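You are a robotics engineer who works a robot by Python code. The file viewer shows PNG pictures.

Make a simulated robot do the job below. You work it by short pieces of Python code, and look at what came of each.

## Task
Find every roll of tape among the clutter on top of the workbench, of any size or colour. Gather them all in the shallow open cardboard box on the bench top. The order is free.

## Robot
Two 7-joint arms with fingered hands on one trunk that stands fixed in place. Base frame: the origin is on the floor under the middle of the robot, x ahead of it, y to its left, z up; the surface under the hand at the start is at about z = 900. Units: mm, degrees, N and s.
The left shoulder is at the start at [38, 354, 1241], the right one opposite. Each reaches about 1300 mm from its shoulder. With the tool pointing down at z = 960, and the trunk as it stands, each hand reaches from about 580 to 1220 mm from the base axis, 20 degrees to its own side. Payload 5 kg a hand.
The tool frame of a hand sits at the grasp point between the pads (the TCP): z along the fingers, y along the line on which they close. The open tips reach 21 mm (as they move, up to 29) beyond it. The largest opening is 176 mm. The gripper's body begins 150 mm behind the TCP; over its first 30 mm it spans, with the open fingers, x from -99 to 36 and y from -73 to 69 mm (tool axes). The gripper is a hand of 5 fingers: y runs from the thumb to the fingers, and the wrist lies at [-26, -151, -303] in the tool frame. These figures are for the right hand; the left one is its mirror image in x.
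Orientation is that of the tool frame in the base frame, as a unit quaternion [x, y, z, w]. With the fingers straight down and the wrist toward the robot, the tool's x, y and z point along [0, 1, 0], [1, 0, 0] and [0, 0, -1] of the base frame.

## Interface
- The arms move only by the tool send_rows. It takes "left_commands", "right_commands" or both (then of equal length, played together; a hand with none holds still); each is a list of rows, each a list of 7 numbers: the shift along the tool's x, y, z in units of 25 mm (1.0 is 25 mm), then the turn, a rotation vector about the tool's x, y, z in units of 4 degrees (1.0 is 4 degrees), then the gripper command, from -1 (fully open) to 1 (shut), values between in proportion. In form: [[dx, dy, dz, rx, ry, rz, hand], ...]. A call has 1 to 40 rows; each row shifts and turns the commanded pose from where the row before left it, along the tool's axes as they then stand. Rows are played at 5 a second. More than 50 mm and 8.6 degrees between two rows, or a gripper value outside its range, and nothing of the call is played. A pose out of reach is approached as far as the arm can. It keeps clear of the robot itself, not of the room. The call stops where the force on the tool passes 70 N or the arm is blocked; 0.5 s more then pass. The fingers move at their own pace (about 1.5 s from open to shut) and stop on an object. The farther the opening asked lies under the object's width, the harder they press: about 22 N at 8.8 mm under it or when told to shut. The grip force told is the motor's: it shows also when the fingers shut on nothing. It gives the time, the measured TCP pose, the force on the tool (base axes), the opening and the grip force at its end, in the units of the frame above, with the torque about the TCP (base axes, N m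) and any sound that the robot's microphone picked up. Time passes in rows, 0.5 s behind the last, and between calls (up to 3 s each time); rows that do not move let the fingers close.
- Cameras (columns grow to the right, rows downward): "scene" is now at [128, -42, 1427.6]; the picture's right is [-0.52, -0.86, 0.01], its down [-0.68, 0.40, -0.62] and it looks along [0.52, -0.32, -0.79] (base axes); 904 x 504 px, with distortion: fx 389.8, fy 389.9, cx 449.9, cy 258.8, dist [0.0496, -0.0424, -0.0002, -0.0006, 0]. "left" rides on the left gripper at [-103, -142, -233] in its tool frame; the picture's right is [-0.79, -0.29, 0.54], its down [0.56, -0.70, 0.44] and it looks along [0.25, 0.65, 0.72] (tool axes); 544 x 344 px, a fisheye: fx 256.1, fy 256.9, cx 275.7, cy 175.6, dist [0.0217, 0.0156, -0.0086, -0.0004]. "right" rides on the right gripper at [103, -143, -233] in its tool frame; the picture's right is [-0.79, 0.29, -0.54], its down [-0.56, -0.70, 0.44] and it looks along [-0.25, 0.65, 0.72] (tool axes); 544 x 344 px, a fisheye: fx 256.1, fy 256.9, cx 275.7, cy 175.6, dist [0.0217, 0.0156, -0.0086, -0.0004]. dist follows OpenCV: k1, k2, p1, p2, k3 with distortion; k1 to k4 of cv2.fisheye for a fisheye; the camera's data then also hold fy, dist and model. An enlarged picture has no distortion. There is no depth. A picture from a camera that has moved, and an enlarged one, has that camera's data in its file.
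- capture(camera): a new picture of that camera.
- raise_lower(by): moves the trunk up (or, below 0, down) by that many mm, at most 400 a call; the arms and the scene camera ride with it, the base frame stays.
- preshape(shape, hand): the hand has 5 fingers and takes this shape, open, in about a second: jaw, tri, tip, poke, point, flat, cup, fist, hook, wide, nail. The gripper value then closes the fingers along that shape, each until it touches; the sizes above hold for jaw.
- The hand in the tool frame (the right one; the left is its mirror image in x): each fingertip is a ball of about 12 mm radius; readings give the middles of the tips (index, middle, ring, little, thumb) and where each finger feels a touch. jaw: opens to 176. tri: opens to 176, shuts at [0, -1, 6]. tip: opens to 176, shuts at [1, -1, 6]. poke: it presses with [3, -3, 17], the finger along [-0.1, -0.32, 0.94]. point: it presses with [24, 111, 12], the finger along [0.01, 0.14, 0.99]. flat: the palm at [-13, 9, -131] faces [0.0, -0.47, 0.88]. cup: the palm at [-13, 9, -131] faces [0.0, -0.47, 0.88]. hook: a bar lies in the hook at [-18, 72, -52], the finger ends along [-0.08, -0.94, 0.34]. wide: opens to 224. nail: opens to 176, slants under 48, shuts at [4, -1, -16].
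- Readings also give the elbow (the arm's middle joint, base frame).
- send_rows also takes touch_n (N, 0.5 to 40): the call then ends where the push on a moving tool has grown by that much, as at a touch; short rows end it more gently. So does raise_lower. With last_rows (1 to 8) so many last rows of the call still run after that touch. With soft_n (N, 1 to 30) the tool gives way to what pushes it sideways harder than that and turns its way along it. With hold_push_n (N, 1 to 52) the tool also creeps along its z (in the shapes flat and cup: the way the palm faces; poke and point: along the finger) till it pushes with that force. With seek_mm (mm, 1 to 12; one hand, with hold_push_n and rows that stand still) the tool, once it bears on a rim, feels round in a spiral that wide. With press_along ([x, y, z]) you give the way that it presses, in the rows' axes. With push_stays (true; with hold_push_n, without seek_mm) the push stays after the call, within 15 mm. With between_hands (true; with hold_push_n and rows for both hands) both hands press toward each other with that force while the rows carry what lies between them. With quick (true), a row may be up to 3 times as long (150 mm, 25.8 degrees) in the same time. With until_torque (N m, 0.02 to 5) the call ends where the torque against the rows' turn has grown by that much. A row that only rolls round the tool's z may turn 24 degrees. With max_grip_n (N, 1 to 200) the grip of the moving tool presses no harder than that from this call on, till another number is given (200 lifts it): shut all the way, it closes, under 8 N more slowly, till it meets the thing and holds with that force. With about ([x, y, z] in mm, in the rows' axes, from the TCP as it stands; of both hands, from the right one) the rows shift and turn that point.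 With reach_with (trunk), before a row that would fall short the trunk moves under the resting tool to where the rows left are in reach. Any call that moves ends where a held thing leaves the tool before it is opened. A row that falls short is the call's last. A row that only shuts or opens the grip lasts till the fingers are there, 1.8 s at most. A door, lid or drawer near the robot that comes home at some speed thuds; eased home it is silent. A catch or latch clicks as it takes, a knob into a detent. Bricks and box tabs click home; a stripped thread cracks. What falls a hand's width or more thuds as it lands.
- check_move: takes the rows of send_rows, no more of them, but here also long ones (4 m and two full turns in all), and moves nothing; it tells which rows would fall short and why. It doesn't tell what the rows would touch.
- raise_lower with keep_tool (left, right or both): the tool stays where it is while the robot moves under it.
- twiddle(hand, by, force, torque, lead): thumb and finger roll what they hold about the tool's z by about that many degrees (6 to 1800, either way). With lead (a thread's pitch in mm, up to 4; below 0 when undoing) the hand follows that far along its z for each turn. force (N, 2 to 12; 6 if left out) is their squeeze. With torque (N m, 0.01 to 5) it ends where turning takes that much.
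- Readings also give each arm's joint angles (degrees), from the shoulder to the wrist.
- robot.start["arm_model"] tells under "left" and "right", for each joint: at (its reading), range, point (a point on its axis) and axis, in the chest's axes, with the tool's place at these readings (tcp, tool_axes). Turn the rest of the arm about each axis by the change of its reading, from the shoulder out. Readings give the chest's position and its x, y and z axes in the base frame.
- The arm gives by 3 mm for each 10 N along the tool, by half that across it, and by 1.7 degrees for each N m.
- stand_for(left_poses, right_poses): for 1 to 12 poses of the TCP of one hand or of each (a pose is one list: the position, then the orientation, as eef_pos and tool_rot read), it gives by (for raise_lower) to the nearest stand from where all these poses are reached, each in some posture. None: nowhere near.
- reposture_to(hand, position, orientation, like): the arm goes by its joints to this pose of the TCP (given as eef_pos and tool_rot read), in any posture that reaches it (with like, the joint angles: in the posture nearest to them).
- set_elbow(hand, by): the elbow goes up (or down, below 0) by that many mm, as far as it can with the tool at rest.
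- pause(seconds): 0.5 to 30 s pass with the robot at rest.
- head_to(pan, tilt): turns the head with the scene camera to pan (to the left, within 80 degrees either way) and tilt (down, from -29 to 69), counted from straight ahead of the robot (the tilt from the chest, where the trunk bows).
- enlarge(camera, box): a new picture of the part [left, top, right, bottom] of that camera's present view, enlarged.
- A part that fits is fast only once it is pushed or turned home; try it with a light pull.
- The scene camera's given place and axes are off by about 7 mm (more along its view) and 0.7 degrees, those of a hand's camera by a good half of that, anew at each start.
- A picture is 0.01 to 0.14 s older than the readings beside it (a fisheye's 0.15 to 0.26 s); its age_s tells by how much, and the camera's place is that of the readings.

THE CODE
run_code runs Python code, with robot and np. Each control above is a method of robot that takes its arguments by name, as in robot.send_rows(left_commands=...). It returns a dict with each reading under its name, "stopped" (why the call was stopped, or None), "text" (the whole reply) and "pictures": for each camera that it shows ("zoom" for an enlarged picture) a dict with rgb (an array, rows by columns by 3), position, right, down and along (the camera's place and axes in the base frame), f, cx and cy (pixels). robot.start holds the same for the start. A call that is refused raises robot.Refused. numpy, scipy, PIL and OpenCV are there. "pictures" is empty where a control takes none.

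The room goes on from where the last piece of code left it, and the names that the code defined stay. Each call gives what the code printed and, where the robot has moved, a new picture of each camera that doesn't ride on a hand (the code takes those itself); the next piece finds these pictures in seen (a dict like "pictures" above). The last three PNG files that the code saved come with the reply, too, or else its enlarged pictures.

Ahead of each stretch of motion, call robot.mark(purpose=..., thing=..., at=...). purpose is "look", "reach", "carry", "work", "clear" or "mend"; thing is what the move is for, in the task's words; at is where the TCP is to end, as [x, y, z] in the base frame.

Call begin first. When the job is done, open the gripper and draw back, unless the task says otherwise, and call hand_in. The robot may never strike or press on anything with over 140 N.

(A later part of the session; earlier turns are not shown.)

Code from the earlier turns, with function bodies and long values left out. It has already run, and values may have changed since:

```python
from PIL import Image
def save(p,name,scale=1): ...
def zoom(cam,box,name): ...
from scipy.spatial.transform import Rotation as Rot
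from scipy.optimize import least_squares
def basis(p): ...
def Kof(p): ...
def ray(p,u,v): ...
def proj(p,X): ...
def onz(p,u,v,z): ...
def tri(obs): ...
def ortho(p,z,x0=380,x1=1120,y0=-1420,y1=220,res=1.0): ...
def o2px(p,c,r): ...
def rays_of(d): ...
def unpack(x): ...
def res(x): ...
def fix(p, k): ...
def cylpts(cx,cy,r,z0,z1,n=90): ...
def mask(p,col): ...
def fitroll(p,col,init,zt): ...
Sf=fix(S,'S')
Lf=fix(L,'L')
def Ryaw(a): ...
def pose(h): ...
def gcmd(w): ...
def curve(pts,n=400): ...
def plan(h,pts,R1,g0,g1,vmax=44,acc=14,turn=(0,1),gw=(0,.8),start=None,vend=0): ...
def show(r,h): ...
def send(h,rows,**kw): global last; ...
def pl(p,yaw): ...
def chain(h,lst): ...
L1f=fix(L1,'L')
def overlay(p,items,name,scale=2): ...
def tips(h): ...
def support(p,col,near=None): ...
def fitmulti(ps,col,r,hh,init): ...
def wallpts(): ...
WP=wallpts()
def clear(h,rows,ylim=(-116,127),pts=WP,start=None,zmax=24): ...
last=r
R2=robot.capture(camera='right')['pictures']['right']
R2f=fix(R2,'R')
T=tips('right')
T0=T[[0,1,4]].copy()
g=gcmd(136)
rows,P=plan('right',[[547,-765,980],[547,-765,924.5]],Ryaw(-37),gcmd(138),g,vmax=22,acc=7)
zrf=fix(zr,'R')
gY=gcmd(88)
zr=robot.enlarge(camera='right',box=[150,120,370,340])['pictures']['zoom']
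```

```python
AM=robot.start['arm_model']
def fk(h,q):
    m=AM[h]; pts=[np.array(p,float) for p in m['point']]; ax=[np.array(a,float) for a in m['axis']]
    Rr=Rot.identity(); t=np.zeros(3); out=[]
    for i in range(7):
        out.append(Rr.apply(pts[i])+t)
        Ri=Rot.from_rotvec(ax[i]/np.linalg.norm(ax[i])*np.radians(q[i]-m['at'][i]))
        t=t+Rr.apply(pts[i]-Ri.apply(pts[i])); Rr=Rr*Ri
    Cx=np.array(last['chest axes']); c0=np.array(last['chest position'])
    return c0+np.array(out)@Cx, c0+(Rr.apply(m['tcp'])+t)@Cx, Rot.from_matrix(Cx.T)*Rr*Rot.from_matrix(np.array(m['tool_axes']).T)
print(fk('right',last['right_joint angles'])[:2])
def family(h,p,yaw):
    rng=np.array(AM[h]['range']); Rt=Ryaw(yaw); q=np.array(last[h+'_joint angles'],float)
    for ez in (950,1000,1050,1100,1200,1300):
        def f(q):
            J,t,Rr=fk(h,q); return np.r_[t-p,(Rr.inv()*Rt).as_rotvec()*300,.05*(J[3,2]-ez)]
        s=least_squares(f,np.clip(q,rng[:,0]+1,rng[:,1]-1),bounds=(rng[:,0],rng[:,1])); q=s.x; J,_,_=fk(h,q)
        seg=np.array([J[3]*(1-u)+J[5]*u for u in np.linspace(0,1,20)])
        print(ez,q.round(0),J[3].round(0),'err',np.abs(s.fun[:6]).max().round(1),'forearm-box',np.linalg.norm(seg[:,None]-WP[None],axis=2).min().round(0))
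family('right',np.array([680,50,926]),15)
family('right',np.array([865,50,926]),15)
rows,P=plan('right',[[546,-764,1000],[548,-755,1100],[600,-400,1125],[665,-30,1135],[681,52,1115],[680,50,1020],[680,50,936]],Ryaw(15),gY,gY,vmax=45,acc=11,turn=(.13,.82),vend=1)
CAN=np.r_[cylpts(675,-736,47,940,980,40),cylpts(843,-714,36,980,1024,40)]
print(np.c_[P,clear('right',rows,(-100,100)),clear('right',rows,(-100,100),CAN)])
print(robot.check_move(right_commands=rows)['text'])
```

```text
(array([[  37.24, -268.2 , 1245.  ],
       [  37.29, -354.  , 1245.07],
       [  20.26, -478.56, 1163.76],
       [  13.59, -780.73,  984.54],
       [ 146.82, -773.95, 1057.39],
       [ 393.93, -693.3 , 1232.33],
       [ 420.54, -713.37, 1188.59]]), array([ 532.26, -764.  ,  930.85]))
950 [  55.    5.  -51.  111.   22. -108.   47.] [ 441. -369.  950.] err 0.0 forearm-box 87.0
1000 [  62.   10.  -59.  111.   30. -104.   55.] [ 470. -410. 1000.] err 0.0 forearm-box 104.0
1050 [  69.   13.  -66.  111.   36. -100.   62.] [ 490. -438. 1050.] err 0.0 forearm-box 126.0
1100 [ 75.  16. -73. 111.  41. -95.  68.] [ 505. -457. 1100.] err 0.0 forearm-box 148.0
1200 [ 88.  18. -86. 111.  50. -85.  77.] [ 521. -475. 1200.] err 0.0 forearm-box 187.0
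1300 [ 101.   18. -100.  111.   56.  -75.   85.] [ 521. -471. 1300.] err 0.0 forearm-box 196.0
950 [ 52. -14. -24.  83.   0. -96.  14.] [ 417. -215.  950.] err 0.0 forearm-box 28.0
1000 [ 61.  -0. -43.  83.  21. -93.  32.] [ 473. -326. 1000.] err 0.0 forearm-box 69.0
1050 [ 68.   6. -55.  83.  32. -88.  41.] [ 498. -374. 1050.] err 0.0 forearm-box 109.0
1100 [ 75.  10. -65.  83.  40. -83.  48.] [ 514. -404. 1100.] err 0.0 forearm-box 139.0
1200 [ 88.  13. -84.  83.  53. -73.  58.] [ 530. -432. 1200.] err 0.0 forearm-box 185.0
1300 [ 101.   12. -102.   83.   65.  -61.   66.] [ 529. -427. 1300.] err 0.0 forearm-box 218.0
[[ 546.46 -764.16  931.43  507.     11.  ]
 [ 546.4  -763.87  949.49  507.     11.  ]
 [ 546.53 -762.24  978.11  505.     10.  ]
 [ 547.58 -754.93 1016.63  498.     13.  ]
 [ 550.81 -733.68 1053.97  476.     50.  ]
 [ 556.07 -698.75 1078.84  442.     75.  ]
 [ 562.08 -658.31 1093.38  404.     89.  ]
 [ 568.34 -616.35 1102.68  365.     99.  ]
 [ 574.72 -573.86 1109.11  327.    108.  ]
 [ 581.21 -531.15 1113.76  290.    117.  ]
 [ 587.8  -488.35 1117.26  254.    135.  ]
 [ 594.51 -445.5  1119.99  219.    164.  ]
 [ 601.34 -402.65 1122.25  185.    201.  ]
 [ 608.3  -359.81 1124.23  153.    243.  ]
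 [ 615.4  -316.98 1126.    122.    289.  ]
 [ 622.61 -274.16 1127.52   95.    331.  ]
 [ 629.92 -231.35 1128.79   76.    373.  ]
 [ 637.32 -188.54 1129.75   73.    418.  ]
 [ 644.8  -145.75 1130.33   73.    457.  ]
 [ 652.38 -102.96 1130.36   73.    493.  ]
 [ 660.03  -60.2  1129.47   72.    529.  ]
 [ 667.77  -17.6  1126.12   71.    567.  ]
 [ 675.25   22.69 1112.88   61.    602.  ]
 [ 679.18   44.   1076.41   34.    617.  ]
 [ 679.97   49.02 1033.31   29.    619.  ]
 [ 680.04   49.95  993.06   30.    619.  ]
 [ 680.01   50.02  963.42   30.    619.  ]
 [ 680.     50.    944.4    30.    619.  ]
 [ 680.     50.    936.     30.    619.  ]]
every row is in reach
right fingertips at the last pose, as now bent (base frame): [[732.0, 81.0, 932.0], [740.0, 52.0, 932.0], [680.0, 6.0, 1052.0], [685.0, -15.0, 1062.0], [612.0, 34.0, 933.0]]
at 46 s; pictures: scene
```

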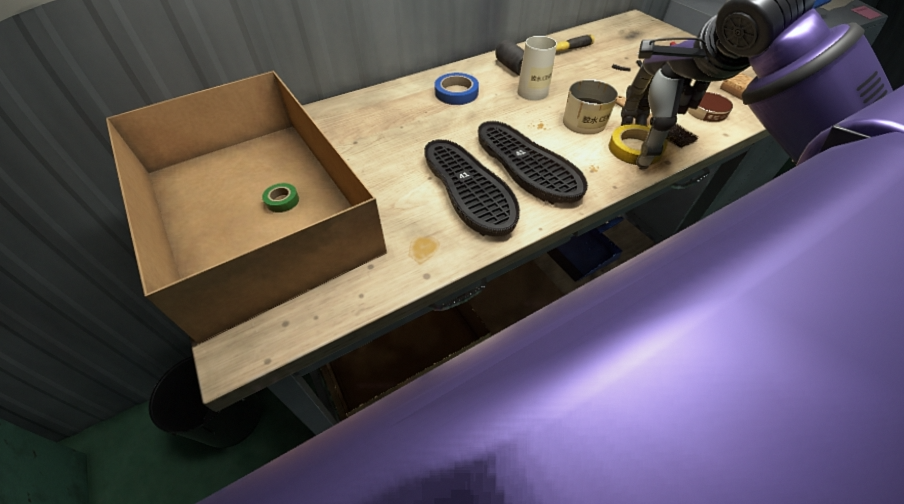

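```python
rows,P=plan('right',[[546,-764,1000],[546,-758,1095],[600,-400,1115],[670,-10,1120],[680,50,1110],[680,50,1060]],Ryaw(15),gY,gY,vmax=45,acc=11,turn=(.14,.95),vend=2)
c1,c2=clear('right',rows,(-100,100)),clear('right',rows,(-100,100),CAN); print(np.c_[P,c1,c2])
t=robot.check_move(right_commands=rows)['text']; print(t)
if c1.min()>20 and c2.min()>8 and t.startswith('every row'):
    robot.mark(purpose='carry',thing='yellow roll of tape',at=[680,50,927])
    r=send('right',rows)
    if r['stopped'] is None and r['right_elbow'][2]>1180 and r['right_grip_width']>90:
        rows,P=plan('right',[[680,50,1000],[680,50,934]],Ryaw(15),gY,gY,vmax=32,acc=10,vend=1)
        r=send('right',rows)
    R5=robot.capture(camera='right')['pictures']['right']; save(R5,'R5.png',2)
```

```text
[[ 546.45 -764.17  931.41  507.     11.  ]
 [ 546.36 -763.93  949.39  507.     11.  ]
 [ 546.36 -762.48  977.92  505.     10.  ]
 [ 547.13 -755.32 1016.31  498.     13.  ]
 [ 550.16 -733.17 1052.86  476.     49.  ]
 [ 555.4  -697.11 1075.76  440.     71.  ]
 [ 561.47 -656.27 1088.6   402.     84.  ]
 [ 567.83 -614.23 1096.64  362.     93.  ]
 [ 574.35 -571.79 1102.06  324.    101.  ]
 [ 580.98 -529.18 1105.86  286.    110.  ]
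 [ 587.74 -486.52 1108.62  249.    129.  ]
 [ 594.6  -443.83 1110.67  214.    159.  ]
 [ 601.59 -401.14 1112.28  179.    196.  ]
 [ 608.71 -358.47 1113.64  146.    238.  ]
 [ 615.95 -315.81 1114.79  114.    284.  ]
 [ 623.28 -273.16 1115.74   84.    328.  ]
 [ 630.7  -230.52 1116.5    64.    370.  ]
 [ 638.18 -187.89 1117.02   60.    414.  ]
 [ 645.7  -145.27 1117.29   60.    455.  ]
 [ 653.27 -102.65 1117.22   60.    492.  ]
 [ 660.83  -60.03 1116.67   60.    528.  ]
 [ 668.34  -17.44 1114.9    60.    565.  ]
 [ 675.25   22.24 1107.59   56.    601.  ]
 [ 679.1    44.7  1088.48   42.    619.  ]
 [ 679.93   49.6  1069.32   32.    622.  ]
 [ 680.     50.   1060.     30.    621.  ]]
every row is in reach
right fingertips at the last pose, as now bent (base frame): [[731.0, 81.0, 1056.0], [739.0, 52.0, 1056.0], [680.0, 5.0, 1176.0], [684.0, -15.0, 1186.0], [612.0, 34.0, 1057.0]]
t 55.6 stopped: None
  eef_pos [676.1, 49.9, 1062.2]
  tool_rot [0.609, 0.793, 0.001, -0.001]
  ft_force [0.6, -0.5, -1.7]
  moment [0.01, -0.01, 0.0]
  grip_width 99.5
  grasp_force 18.1
  fingertips [[15.0, 60.9, 7.2], [-15.3, 60.9, 6.9], [-43.8, -7.9, -114.4], [-64.4, -9.3, -123.9], [0.7, -67.3, 5.2]]
  joint angles [94.4, 16.5, -74.7, 111.5, 58.7, -95.8, 74.1]
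  elbow [525.8, -461.0, 1252.0]
  | right_touch: [[11.7, 52.7, 7.4], [-14.4, 51.2, 7.6], -, -, [-1.2, -55.8, 5.4]]
  | right joints allow a turn about the tool's z of: [130.0, -210.0]
  | chest position: [35.8, -0.2, 1242.3]
t 57.7 stopped: None
  eef_pos [680.3, 49.3, 934.0]
  tool_rot [0.609, 0.793, 0.001, -0.002]
  ft_force [-0.3, -0.7, -1.1]
  moment [-0.03, -0.04, 0.02]
  grip_width 99.3
  grasp_force 17.7
  fingertips [[15.0, 60.9, 7.2], [-15.3, 60.9, 6.9], [-43.8, -7.9, -114.4], [-64.4, -9.3, -123.9], [0.7, -67.3, 5.2]]
  joint angles [86.3, 18.0, -82.0, 112.8, 48.5, -89.7, 76.4]
  elbow [519.7, -473.9, 1181.4]
  | right_touch: [[11.6, 51.9, 6.8], [-14.6, 51.7, 5.7], -, -, [-0.9, -55.9, 4.7]]
  | right joints allow a turn about the tool's z of: [120.0, -220.0]
  | chest position: [36.0, -0.0, 1244.7]
at 59 s; pictures: scene, R5.png
```

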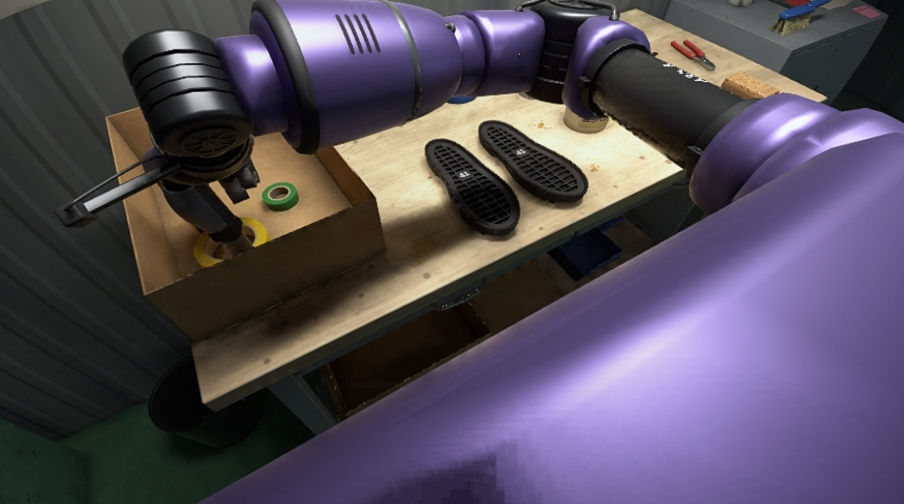

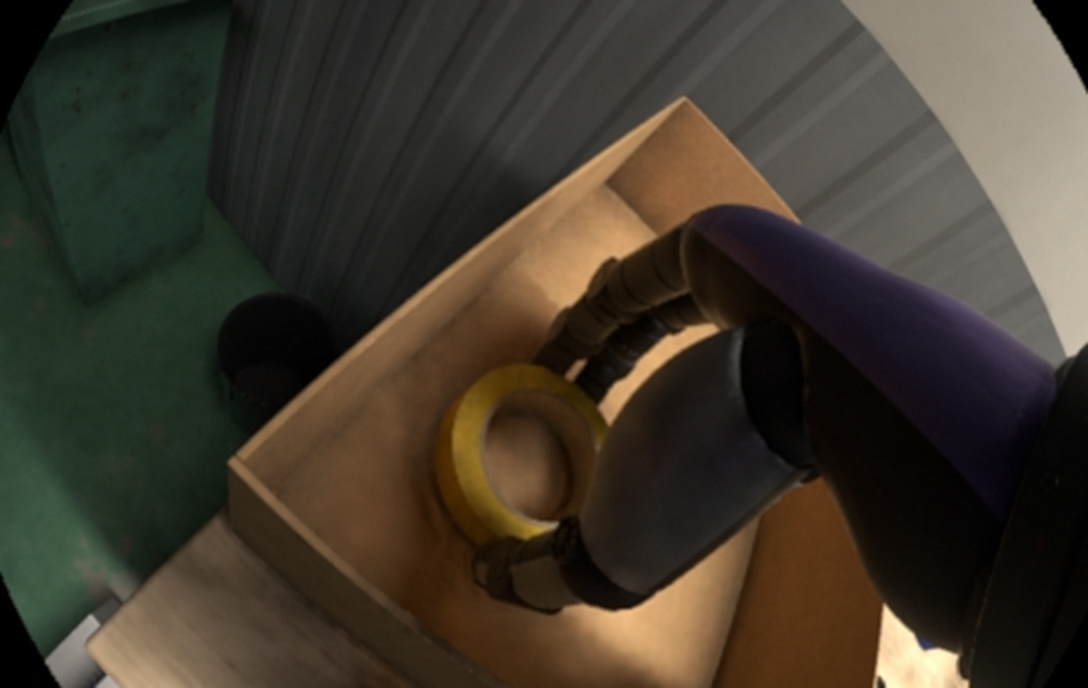

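```python
r=send('right',[[0,0,2/25,0,0,0,gY]]*2+[[0,0,1.5/25,0,0,0,gY]]*6,touch_n=2.5)
family('right',np.array([946,-550,924]),0)
go=gcmd(132)
rowsU,P=plan('right',[[680,50,1010],[682,48,1125],[740,-90,1125],[895,-430,1115],[945,-548,1090],[945.5,-550,1000]],Ryaw(0),go,gcmd(137),vmax=46,acc=13,turn=(.2,.85),gw=(.3,.8),vend=1)
CAN=np.r_[cylpts(675,-736,47,940,980,40),cylpts(843,-714,36,980,1024,40)]
print(np.c_[P,clear('right',rowsU,(-105,110)),clear('right',rowsU,(-105,110),CAN)])
print(robot.check_move(right_commands=rowsU)['text'])
```

```text
t 62.4 stopped: stopped in row 7 (right hand): the force on the tool changed by as much as was asked; the commanded pose now lies on the row's line, as far along as the tool got
  eef_pos [681.2, 49.7, 926.1]
  tool_rot [0.609, 0.793, 0.0, 0.001]
  ft_force [0.4, -0.3, -0.1]
  moment [0.01, 0.06, -0.03]
  grip_width 99.5
  grasp_force 18.3
  fingertips [[15.0, 60.9, 7.2], [-15.3, 60.9, 6.9], [-43.6, -7.1, -113.6], [-64.4, -9.3, -123.9], [0.7, -67.3, 5.2]]
  joint angles [85.8, 17.9, -82.5, 112.8, 47.6, -89.7, 76.5]
  elbow [519.5, -472.6, 1180.0]
  | right_touch: [[12.4, 51.2, 8.3], [-12.8, 51.8, 7.5], -, -, [-0.5, -56.2, 4.8]]
  | right joints allow a turn about the tool's z of: [110.0, -220.0]
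  | chest position: [35.8, -0.0, 1244.7]
  | stopped in row 7 (right hand): the force on the tool changed by as much as was asked; the commanded pose now lies on the row's line, as far along as the tool got
950 [ 54.  13.  10.  79.  10. -94. -13.] [ 433. -470.  960.] err 0.0 forearm-box 325.0
1000 [ 55.  32. -15.  79.  34. -86.   7.] [ 394. -608. 1000.] err 0.0 forearm-box 433.0
1050 [ 60.  41. -31.  79.  45. -79.  15.] [ 378. -666. 1050.] err 0.0 forearm-box 462.0
1100 [ 66.  47. -46.  79.  53. -73.  21.] [ 369. -701. 1100.] err 0.0 forearm-box 463.0
1200 [ 85.  53. -78.  79.  67. -60.  28.] [ 361. -733. 1200.] err 0.0 forearm-box 463.0
1300 [ 106.   52. -111.   79.   80.  -47.   33.] [ 365. -729. 1300.] err 0.0 forearm-box 463.0
[[ 681.08   49.73  934.75   26.    618.  ]
 [ 680.87   49.71  955.74   25.    618.  ]
 [ 680.85   49.22  989.08   25.    617.  ]
 [ 681.96   46.43 1032.67   26.    615.  ]
 [ 686.03   37.25 1075.08   35.    609.  ]
 [ 696.9    12.17 1108.13   65.    588.  ]
 [ 713.28  -25.96 1120.9    65.    553.  ]
 [ 730.66  -65.93 1123.78   67.    515.  ]
 [ 748.28 -105.92 1123.68   67.    477.  ]
 [ 766.07 -145.83 1122.84   66.    441.  ]
 [ 783.97 -185.69 1121.81   65.    401.  ]
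 [ 801.92 -225.52 1120.56   66.    360.  ]
 [ 819.89 -265.33 1119.03   88.    320.  ]
 [ 837.85 -305.13 1117.16  122.    280.  ]
 [ 855.76 -344.93 1114.86  161.    241.  ]
 [ 873.59 -384.72 1111.98  196.    202.  ]
 [ 891.28 -424.51 1108.22  233.    163.  ]
 [ 908.7  -464.09 1102.01  271.    125.  ]
 [ 925.32 -502.29 1089.13  307.     85.  ]
 [ 938.67 -533.45 1062.29  338.     46.  ]
 [ 944.09 -546.41 1031.24  351.     31.  ]
 [ 945.35 -549.55 1009.58  354.     27.  ]
 [ 945.5  -550.   1000.    354.     27.  ]]
every row is in reach
right fingertips at the last pose, as now bent (base frame): [[1009.0, -533.0, 993.0], [1009.0, -563.0, 993.0], [941.0, -592.0, 1114.0], [939.0, -613.0, 1124.0], [881.0, -547.0, 995.0]]
at 65 s; pictures: scene
```

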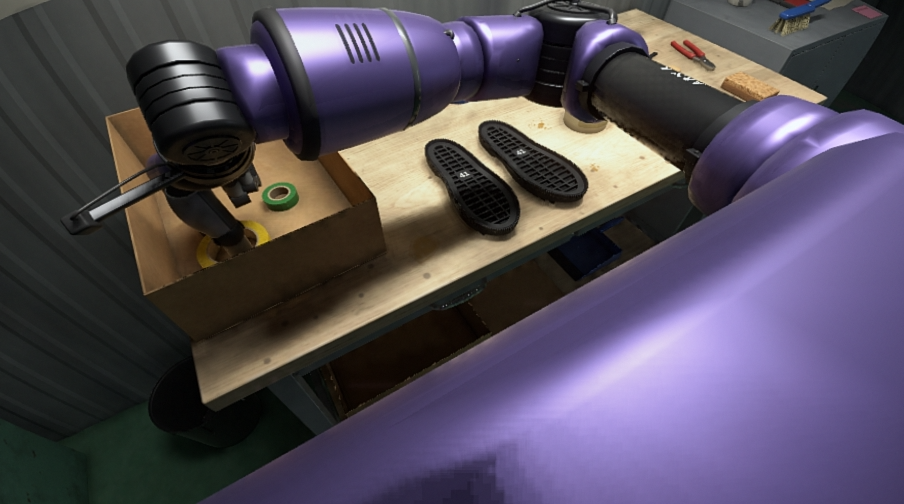

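```python
robot.mark(purpose='clear',thing='yellow roll of tape',at=[681,50,926])
r=send('right',[[0,0,0,0,0,0,go]])
if r['right_grip_width']>122:
    rowsU,P=plan('right',[[680,50,1010],[682,48,1125],[740,-90,1125],[895,-430,1115],[945,-548,1090],[945.5,-550,1000]],Ryaw(0),go,gcmd(137),vmax=46,acc=13,turn=(.2,.85),gw=(.3,.8),vend=1)
    robot.mark(purpose='reach',thing='blue roll of tape',at=[946,-550,924])
    r=send('right',rowsU)
    R6=robot.capture(camera='right')['pictures']['right']; R6f=fix(R6,'R')
    T=tips('right'); T0=T[[0,1,4]].copy(); T0[:,2]=901
    overlay(R6f,[(cylpts(945.5,-550,55.4,901,925.7,50),(255,0,0)),(T,(0,255,255))]+[(cylpts(t[0],t[1],12,901,901,16),(0,0,255)) for t in T0],'R6.png')
    print(T)
```

```text
t 66.8 stopped: None
  eef_pos [681.3, 49.6, 925.9]
  tool_rot [0.609, 0.793, 0.0, 0.002]
  ft_force [0.4, 0.5, -0.1]
  moment [0.0, 0.0, 0.04]
  grip_width 132.0
  grasp_force 0.1
  fingertips [[14.9, 77.7, 6.8], [-14.4, 78.2, 7.3], [-44.1, -11.2, -99.1], [-63.5, -13.9, -108.4], [-0.3, -80.5, 4.4]]
  joint angles [85.8, 17.9, -82.5, 112.9, 47.5, -89.6, 76.5]
  elbow [518.5, -473.1, 1178.8]
  | right joints allow a turn about the tool's z of: [110.0, -220.0]
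  | chest position: [35.9, -0.0, 1244.7]
t 72.2 stopped: None
  eef_pos [948.0, -548.8, 999.8]
  tool_rot [0.706, 0.708, 0.002, -0.003]
  ft_force [-0.4, 0.5, 0.3]
  moment [-0.01, -0.06, -0.01]
  grip_width 135.8
  grasp_force 0.0
  fingertips [[14.1, 79.2, 6.6], [-14.9, 81.6, 6.9], [-43.9, -13.4, -96.4], [-63.4, -14.2, -107.9], [0.0, -81.9, 5.0]]
  joint angles [84.6, 53.6, -66.8, 81.1, 66.0, -70.0, 26.0]
  elbow [358.7, -736.4, 1202.8]
  | right joints allow a turn about the tool's z of: [110.0, -70.0]
  | chest position: [36.0, 1.0, 1242.9]
[[1027.15 -534.43  993.19]
 [1029.63 -563.42  992.68]
 [ 934.86 -593.42 1095.91]
 [ 934.13 -613.   1107.27]
 [ 866.09 -549.    994.92]]
at 73 s; pictures: scene, R6.png
```

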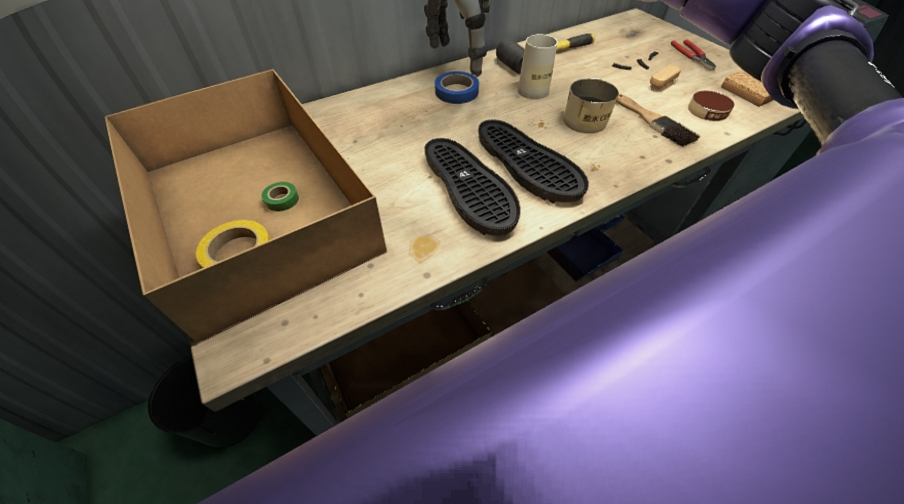

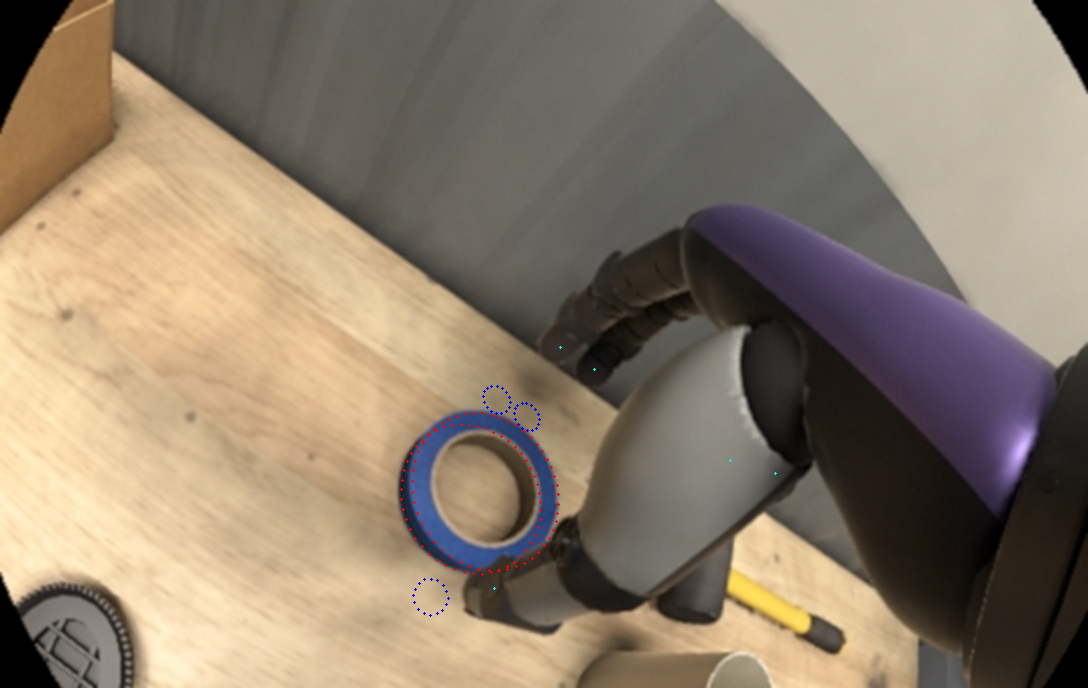

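```python
g=gcmd(137)
rows,P=plan('right',[[947.5,-548,975],[947.5,-548,924.5]],Ryaw(0),g,g,vmax=22,acc=7)
r=send('right',rows)
if r['stopped'] is None and abs(r['right_ft_force'][2])<3 and abs(r['right_eef_pos'][2]-924)<2.5:
    r=send('right',[[0,0,0,0,0,0,gY]]*2,max_grip_n=18)
R7=robot.capture(camera='right')['pictures']['right']; save(R7,'R7.png',2)
```

```text
t 76.9 stopped: None
  eef_pos [948.7, -546.1, 923.4]
  tool_rot [0.706, 0.709, 0.001, 0.002]
  ft_force [0.7, -0.3, 0.0]
  moment [0.0, -0.01, 0.0]
  grip_width 135.8
  grasp_force 0.0
  fingertips [[14.1, 79.2, 6.6], [-14.9, 81.6, 6.9], [-43.9, -13.4, -96.4], [-63.4, -14.2, -107.9], [0.0, -81.9, 5.0]]
  joint angles [79.8, 54.1, -68.6, 82.1, 63.1, -64.3, 28.2]
  elbow [354.9, -738.3, 1176.2]
  | right joints allow a turn about the tool's z of: [120.0, -70.0]
  | chest position: [35.5, -0.5, 1241.4]
t 78.9 stopped: None
  eef_pos [948.6, -546.2, 923.1]
  tool_rot [0.706, 0.709, -0.001, 0.002]
  ft_force [0.0, 0.0, 0.4]
  moment [-0.01, 0.05, -0.01]
  grip_width 101.2
  grasp_force 17.8
  fingertips [[15.1, 63.0, 6.4], [-14.4, 63.6, 6.3], [-43.8, -12.1, -110.7], [-63.7, -12.0, -119.2], [-0.1, -65.3, 5.2]]
  joint angles [79.8, 54.1, -68.6, 82.0, 63.2, -64.4, 28.1]
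  elbow [354.9, -738.3, 1176.2]
  | right_touch: [[12.6, 53.7, 7.5], [-14.8, 54.0, 6.8], -, -, [1.9, -54.0, 5.2]]
  | right joints allow a turn about the tool's z of: [120.0, -70.0]
  | chest position: [35.6, -0.5, 1241.4]
at 80 s; pictures: scene, R7.png
```

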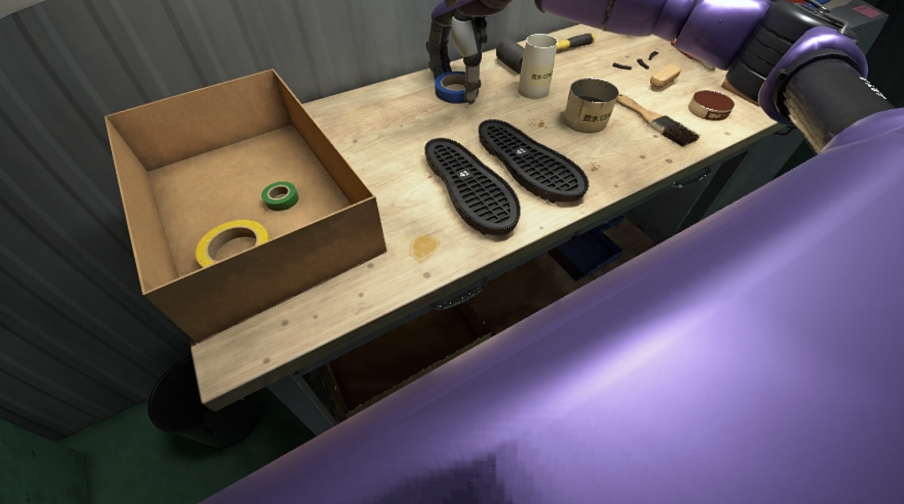

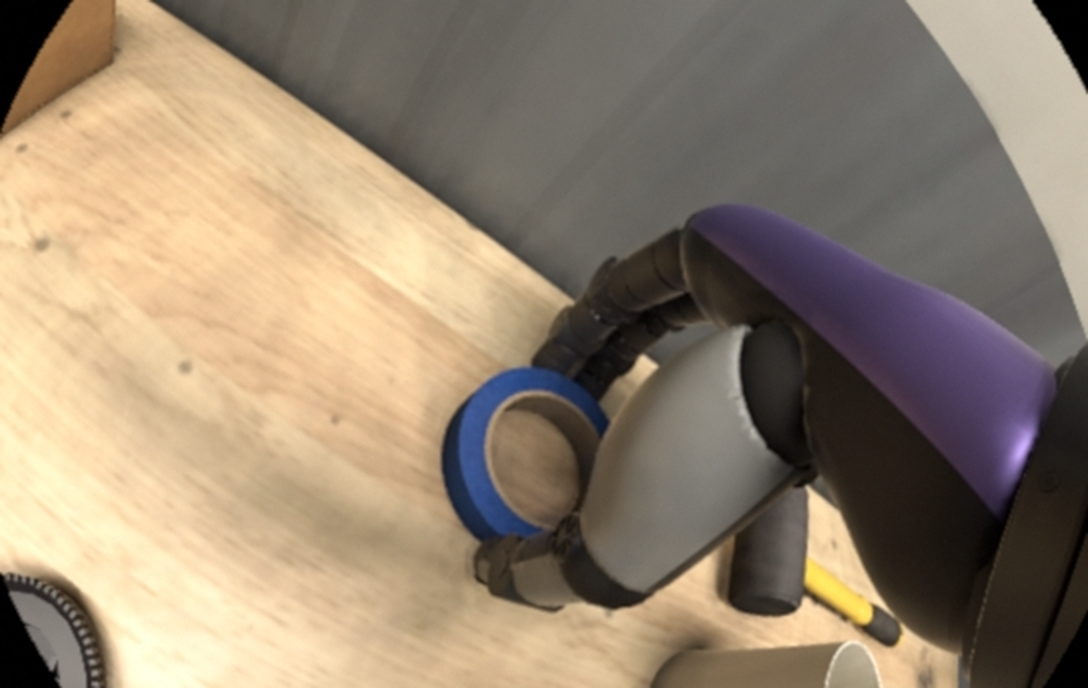

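```python
rows,P=plan('right',[[948,-546,990],[942,-520,1095],[905,-300,1120],[866,10,1120],[858,52,1090],[858,52,1010],[858,52,933]],Ryaw(10),gY,gY,vmax=45,acc=11,turn=(.15,.75),vend=1)
c1,c2=clear('right',rows,(-100,100)),clear('right',rows,(-100,100),CAN); print(np.c_[P,c1,c2])
t=robot.check_move(right_commands=rows)['text']; print(t)
if c1.min()>20 and c2.min()>15 and t.startswith('every row'):
    robot.mark(purpose='carry',thing='blue roll of tape',at=[858,52,926])
    r=send('right',rows)
    if r['stopped'] is None and r['right_grip_width']>90 and r['right_ft_force'][2]<2:
        r=send('right',[[0,0,1.5/25,0,0,0,gY]]*9,touch_n=2.5)
    R8=robot.capture(camera='right')['pictures']['right']; save(R8,'R8.png',2)
```

```text
[[ 948.52 -546.12  930.43  351.     31.  ]
 [ 948.24 -545.45  948.22  350.     32.  ]
 [ 947.46 -542.55  976.33  347.     34.  ]
 [ 945.46 -533.37 1013.86  338.     43.  ]
 [ 941.53 -513.02 1051.13  318.     64.  ]
 [ 935.77 -480.98 1078.61  287.    100.  ]
 [ 929.1  -442.12 1095.16  251.    141.  ]
 [ 922.33 -400.97 1104.83  213.    182.  ]
 [ 915.7  -359.04 1110.58  175.    223.  ]
 [ 909.31 -316.82 1114.08  135.    263.  ]
 [ 903.17 -274.48 1116.31   98.    303.  ]
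 [ 897.26 -232.07 1117.79   69.    343.  ]
 [ 891.52 -189.62 1118.64   62.    384.  ]
 [ 885.9  -147.14 1118.85   62.    424.  ]
 [ 880.34 -104.66 1118.33   61.    465.  ]
 [ 874.8   -62.2  1116.83   60.    506.  ]
 [ 869.17  -19.87 1113.52   60.    548.  ]
 [ 863.3    21.35 1104.07   53.    588.  ]
 [ 859.16   45.92 1071.44   31.    611.  ]
 [ 858.21   50.89 1028.96   28.    615.  ]
 [ 858.03   51.85  989.27   29.    616.  ]
 [ 858.     51.99  960.04   29.    617.  ]
 [ 858.     52.    941.28   29.    617.  ]
 [ 858.     52.    933.     29.    617.  ]]
every row is in reach
right fingertips at the last pose, as now bent (base frame): [[918.0, 76.0, 927.0], [924.0, 47.0, 927.0], [859.0, 6.0, 1048.0], [860.0, -15.0, 1058.0], [794.0, 40.0, 929.0]]
t 87.2 stopped: None
  eef_pos [859.5, 50.4, 932.7]
  tool_rot [0.642, 0.767, 0.001, 0.001]
  ft_force [0.2, -0.5, -1.1]
  moment [0.03, -0.04, -0.01]
  grip_width 101.2
  grasp_force 17.7
  fingertips [[15.1, 63.0, 6.4], [-14.4, 63.6, 6.3], [-43.8, -7.1, -113.7], [-64.8, -10.5, -124.3], [-0.1, -65.3, 5.2]]
  joint angles [86.4, 12.7, -79.8, 87.1, 48.2, -80.6, 63.5]
  elbow [527.8, -429.0, 1184.8]
  | right_touch: [[11.6, 54.4, 6.1], [-15.0, 53.9, 7.1], -, -, [-0.1, -53.8, 4.9]]
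  | right joints allow a turn about the tool's z of: [90.0, -110.0]
  | chest position: [35.9, 0.6, 1244.0]
t 89.4 stopped: stopped in row 7 (right hand): the force on the tool changed by as much as was asked; the commanded pose now lies on the row's line, as far along as the tool got
  eef_pos [859.4, 51.3, 926.2]
  tool_rot [0.642, 0.767, 0.0, 0.001]
  ft_force [-0.2, 0.6, 0.8]
  moment [-0.02, 0.08, 0.0]
  grip_width 101.2
  grasp_force 18.5
  fingertips [[15.1, 63.0, 6.4], [-14.4, 63.6, 6.3], [-43.8, -7.1, -113.7], [-64.8, -10.5, -124.3], [-0.1, -65.3, 5.2]]
  joint angles [85.9, 12.6, -79.9, 86.8, 47.9, -80.3, 63.4]
  elbow [527.0, -428.2, 1179.8]
  | right_touch: [[12.3, 54.8, 6.5], [-14.7, 53.8, 7.7], -, -, [0.0, -54.2, 4.4]]
  | right joints allow a turn about the tool's z of: [90.0, -110.0]
  | chest position: [35.8, 0.7, 1244.0]
  | stopped in row 7 (right hand): the force on the tool changed by as much as was asked; the commanded pose now lies on the row's line, as far along as the tool got
at 90 s; pictures: scene, R8.png
```

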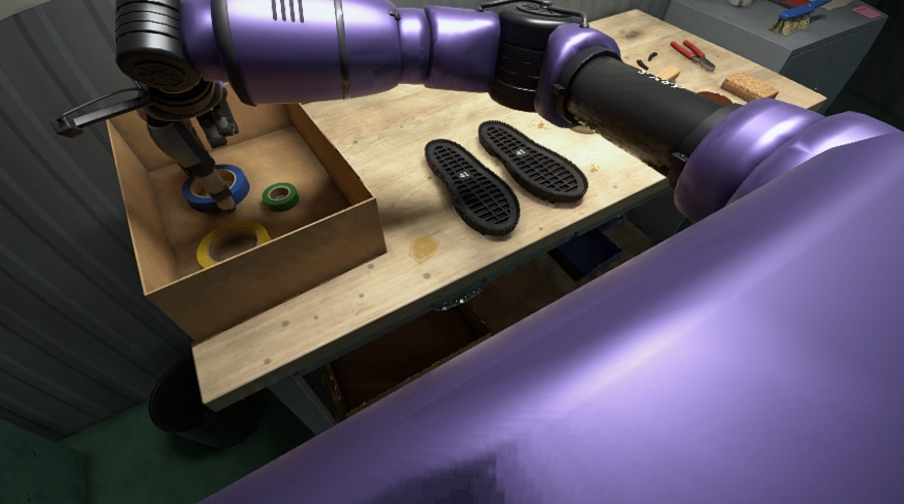

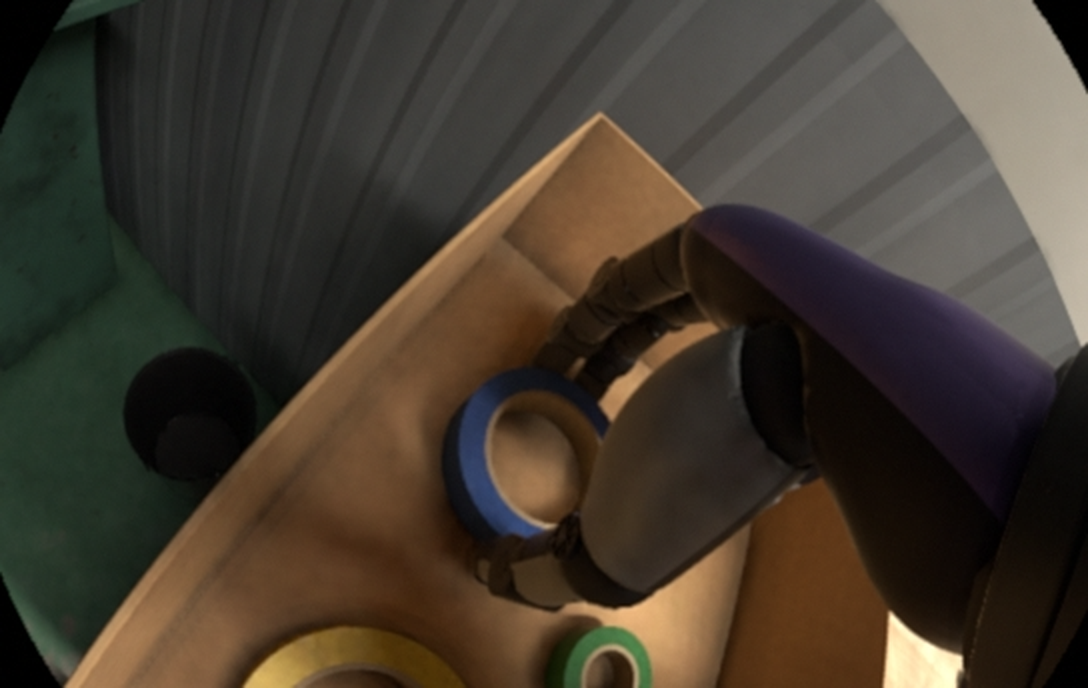

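```python
go=gcmd(130)
rows,P=plan('right',[[859,51,1010],[856,48,1135],[800,-130,1175],[680,-470,1220]],Ryaw(0),go,-1,vmax=46,acc=13,turn=(.25,.95),gw=(.33,.75))
c=clear('right',rows,(-105,110)); print(np.c_[P,c])
rows=[[0,0,0,0,0,0,go]]+rows
t=robot.check_move(right_commands=rows)['text']; print(t)
if c.min()>14 and t.startswith('every row'):
    robot.mark(purpose='clear',thing='blue roll of tape',at=[680,-470,1220])
    r=send('right',rows)
    R9=robot.capture(camera='right')['pictures']['right']; save(R9,'R9.png',2)
    L9=robot.capture(camera='left')['pictures']['left']; save(L9,'L9.png',2)
```

```text
[[ 859.35   51.26  935.13   17.  ]
 [ 859.17   51.04  956.83   18.  ]
 [ 858.55   49.85  991.26   18.  ]
 [ 856.45   44.61 1036.02   20.  ]
 [ 851.56   30.78 1078.57   34.  ]
 [ 842.76    4.27 1113.73   67.  ]
 [ 830.93  -32.1  1137.42   81.  ]
 [ 817.61  -72.47 1152.55   96.  ]
 [ 803.67 -113.98 1163.56  106.  ]
 [ 789.43 -155.9  1172.48  115.  ]
 [ 775.01 -197.98 1180.24  123.  ]
 [ 760.45 -240.15 1187.27  136.  ]
 [ 745.8  -282.36 1193.82  160.  ]
 [ 731.08 -324.59 1200.04  188.  ]
 [ 716.29 -366.84 1206.02  220.  ]
 [ 701.46 -409.1  1211.84  255.  ]
 [ 690.11 -441.34 1216.19  283.  ]
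 [ 682.95 -461.64 1218.89  301.  ]
 [ 680.   -470.   1220.    309.  ]]
every row is in reach
right fingertips at the last pose, as now bent (base frame): [[740.0, -455.0, 1213.0], [741.0, -485.0, 1213.0], [670.0, -514.0, 1334.0], [667.0, -535.0, 1343.0], [612.0, -470.0, 1215.0]]
t 97.9 stopped: None
  eef_pos [677.7, -469.5, 1220.7]
  tool_rot [0.708, 0.706, 0.001, -0.001]
  ft_force [-0.1, -0.9, -0.4]
  moment [0.03, 0.03, -0.01]
  grip_width 172.1
  grasp_force 0.1
  fingertips [[14.6, 92.9, 8.2], [-15.5, 99.4, 7.3], [-43.5, -11.6, -96.6], [-64.1, -15.5, -108.6], [-0.3, -101.1, 3.9]]
  joint angles [96.9, 66.1, -55.6, 116.7, 78.9, -97.7, 46.0]
  elbow [268.9, -798.5, 1275.4]
  | right joints allow a turn about the tool's z of: [140.0, -160.0]
  | chest position: [35.7, 0.5, 1243.5]
at 100 s; pictures: scene, R9.png, L9.png
```

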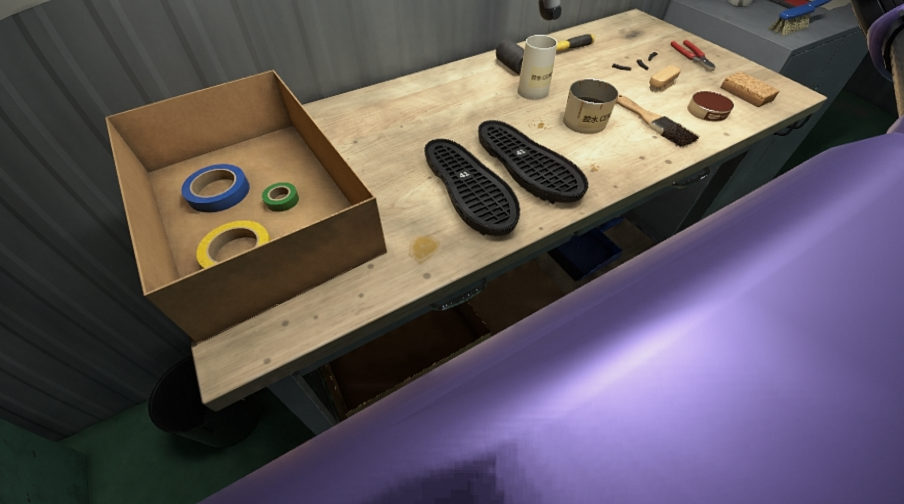

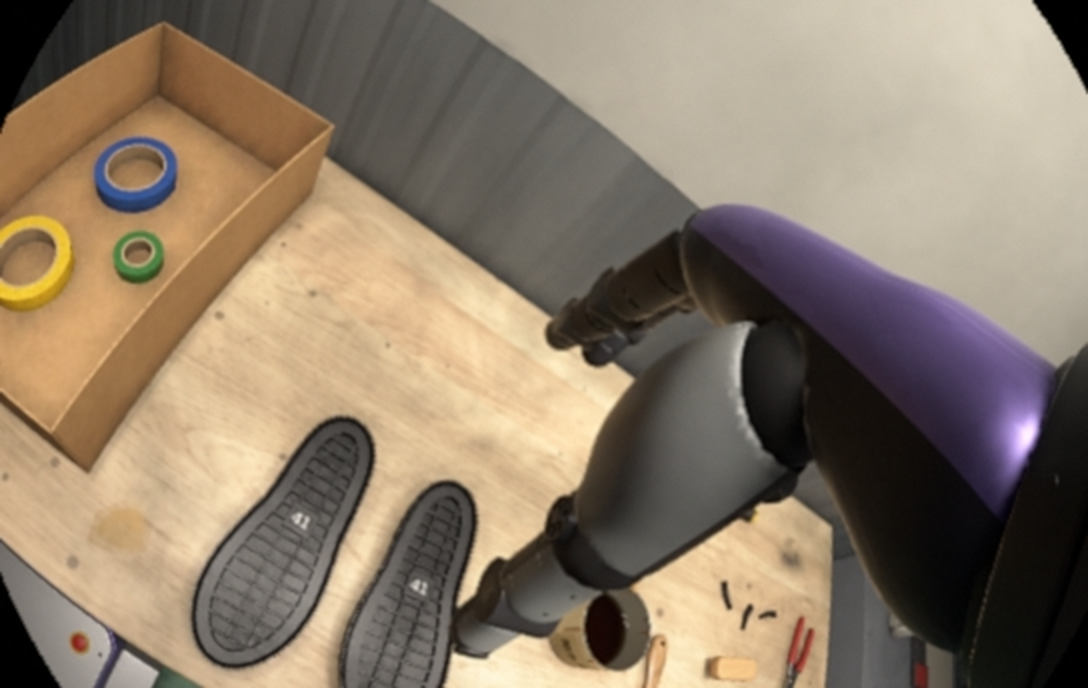

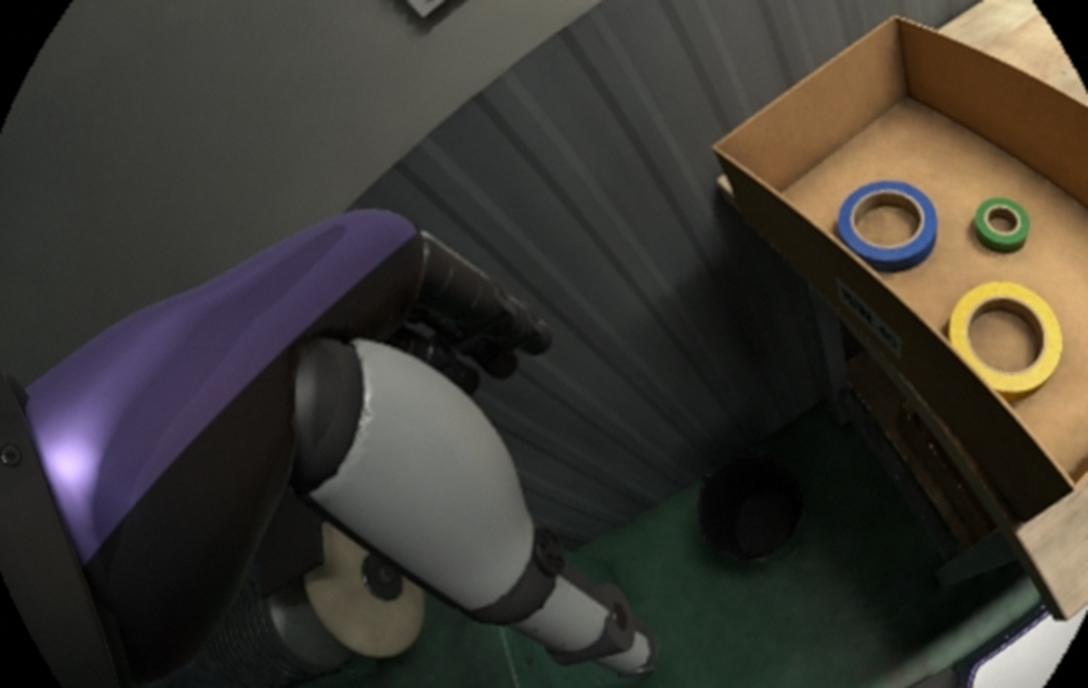

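```python
S9=fix(robot.capture(camera='scene')['pictures']['scene'],'S')
a,b=ortho(Sf,901),ortho(S9,901)
Image.fromarray((a//2+b//2)).save('cmp.png')
kw=dict(x0=560,x1=1120,y0=-1150,y1=-600)
t=[ortho(p,901,**kw) for p in (R2f,R6f,fix(R7,'R'),L1f,fix(R9,'R'),Lf)]
Image.fromarray(np.vstack([np.hstack(t[:3]),np.hstack(t[3:])])).save('hid.png')
zoom('scene',[560,0,900,150],'zE.png');
```

```text
at 104 s; pictures: cmp.png, hid.png, zE.png
```

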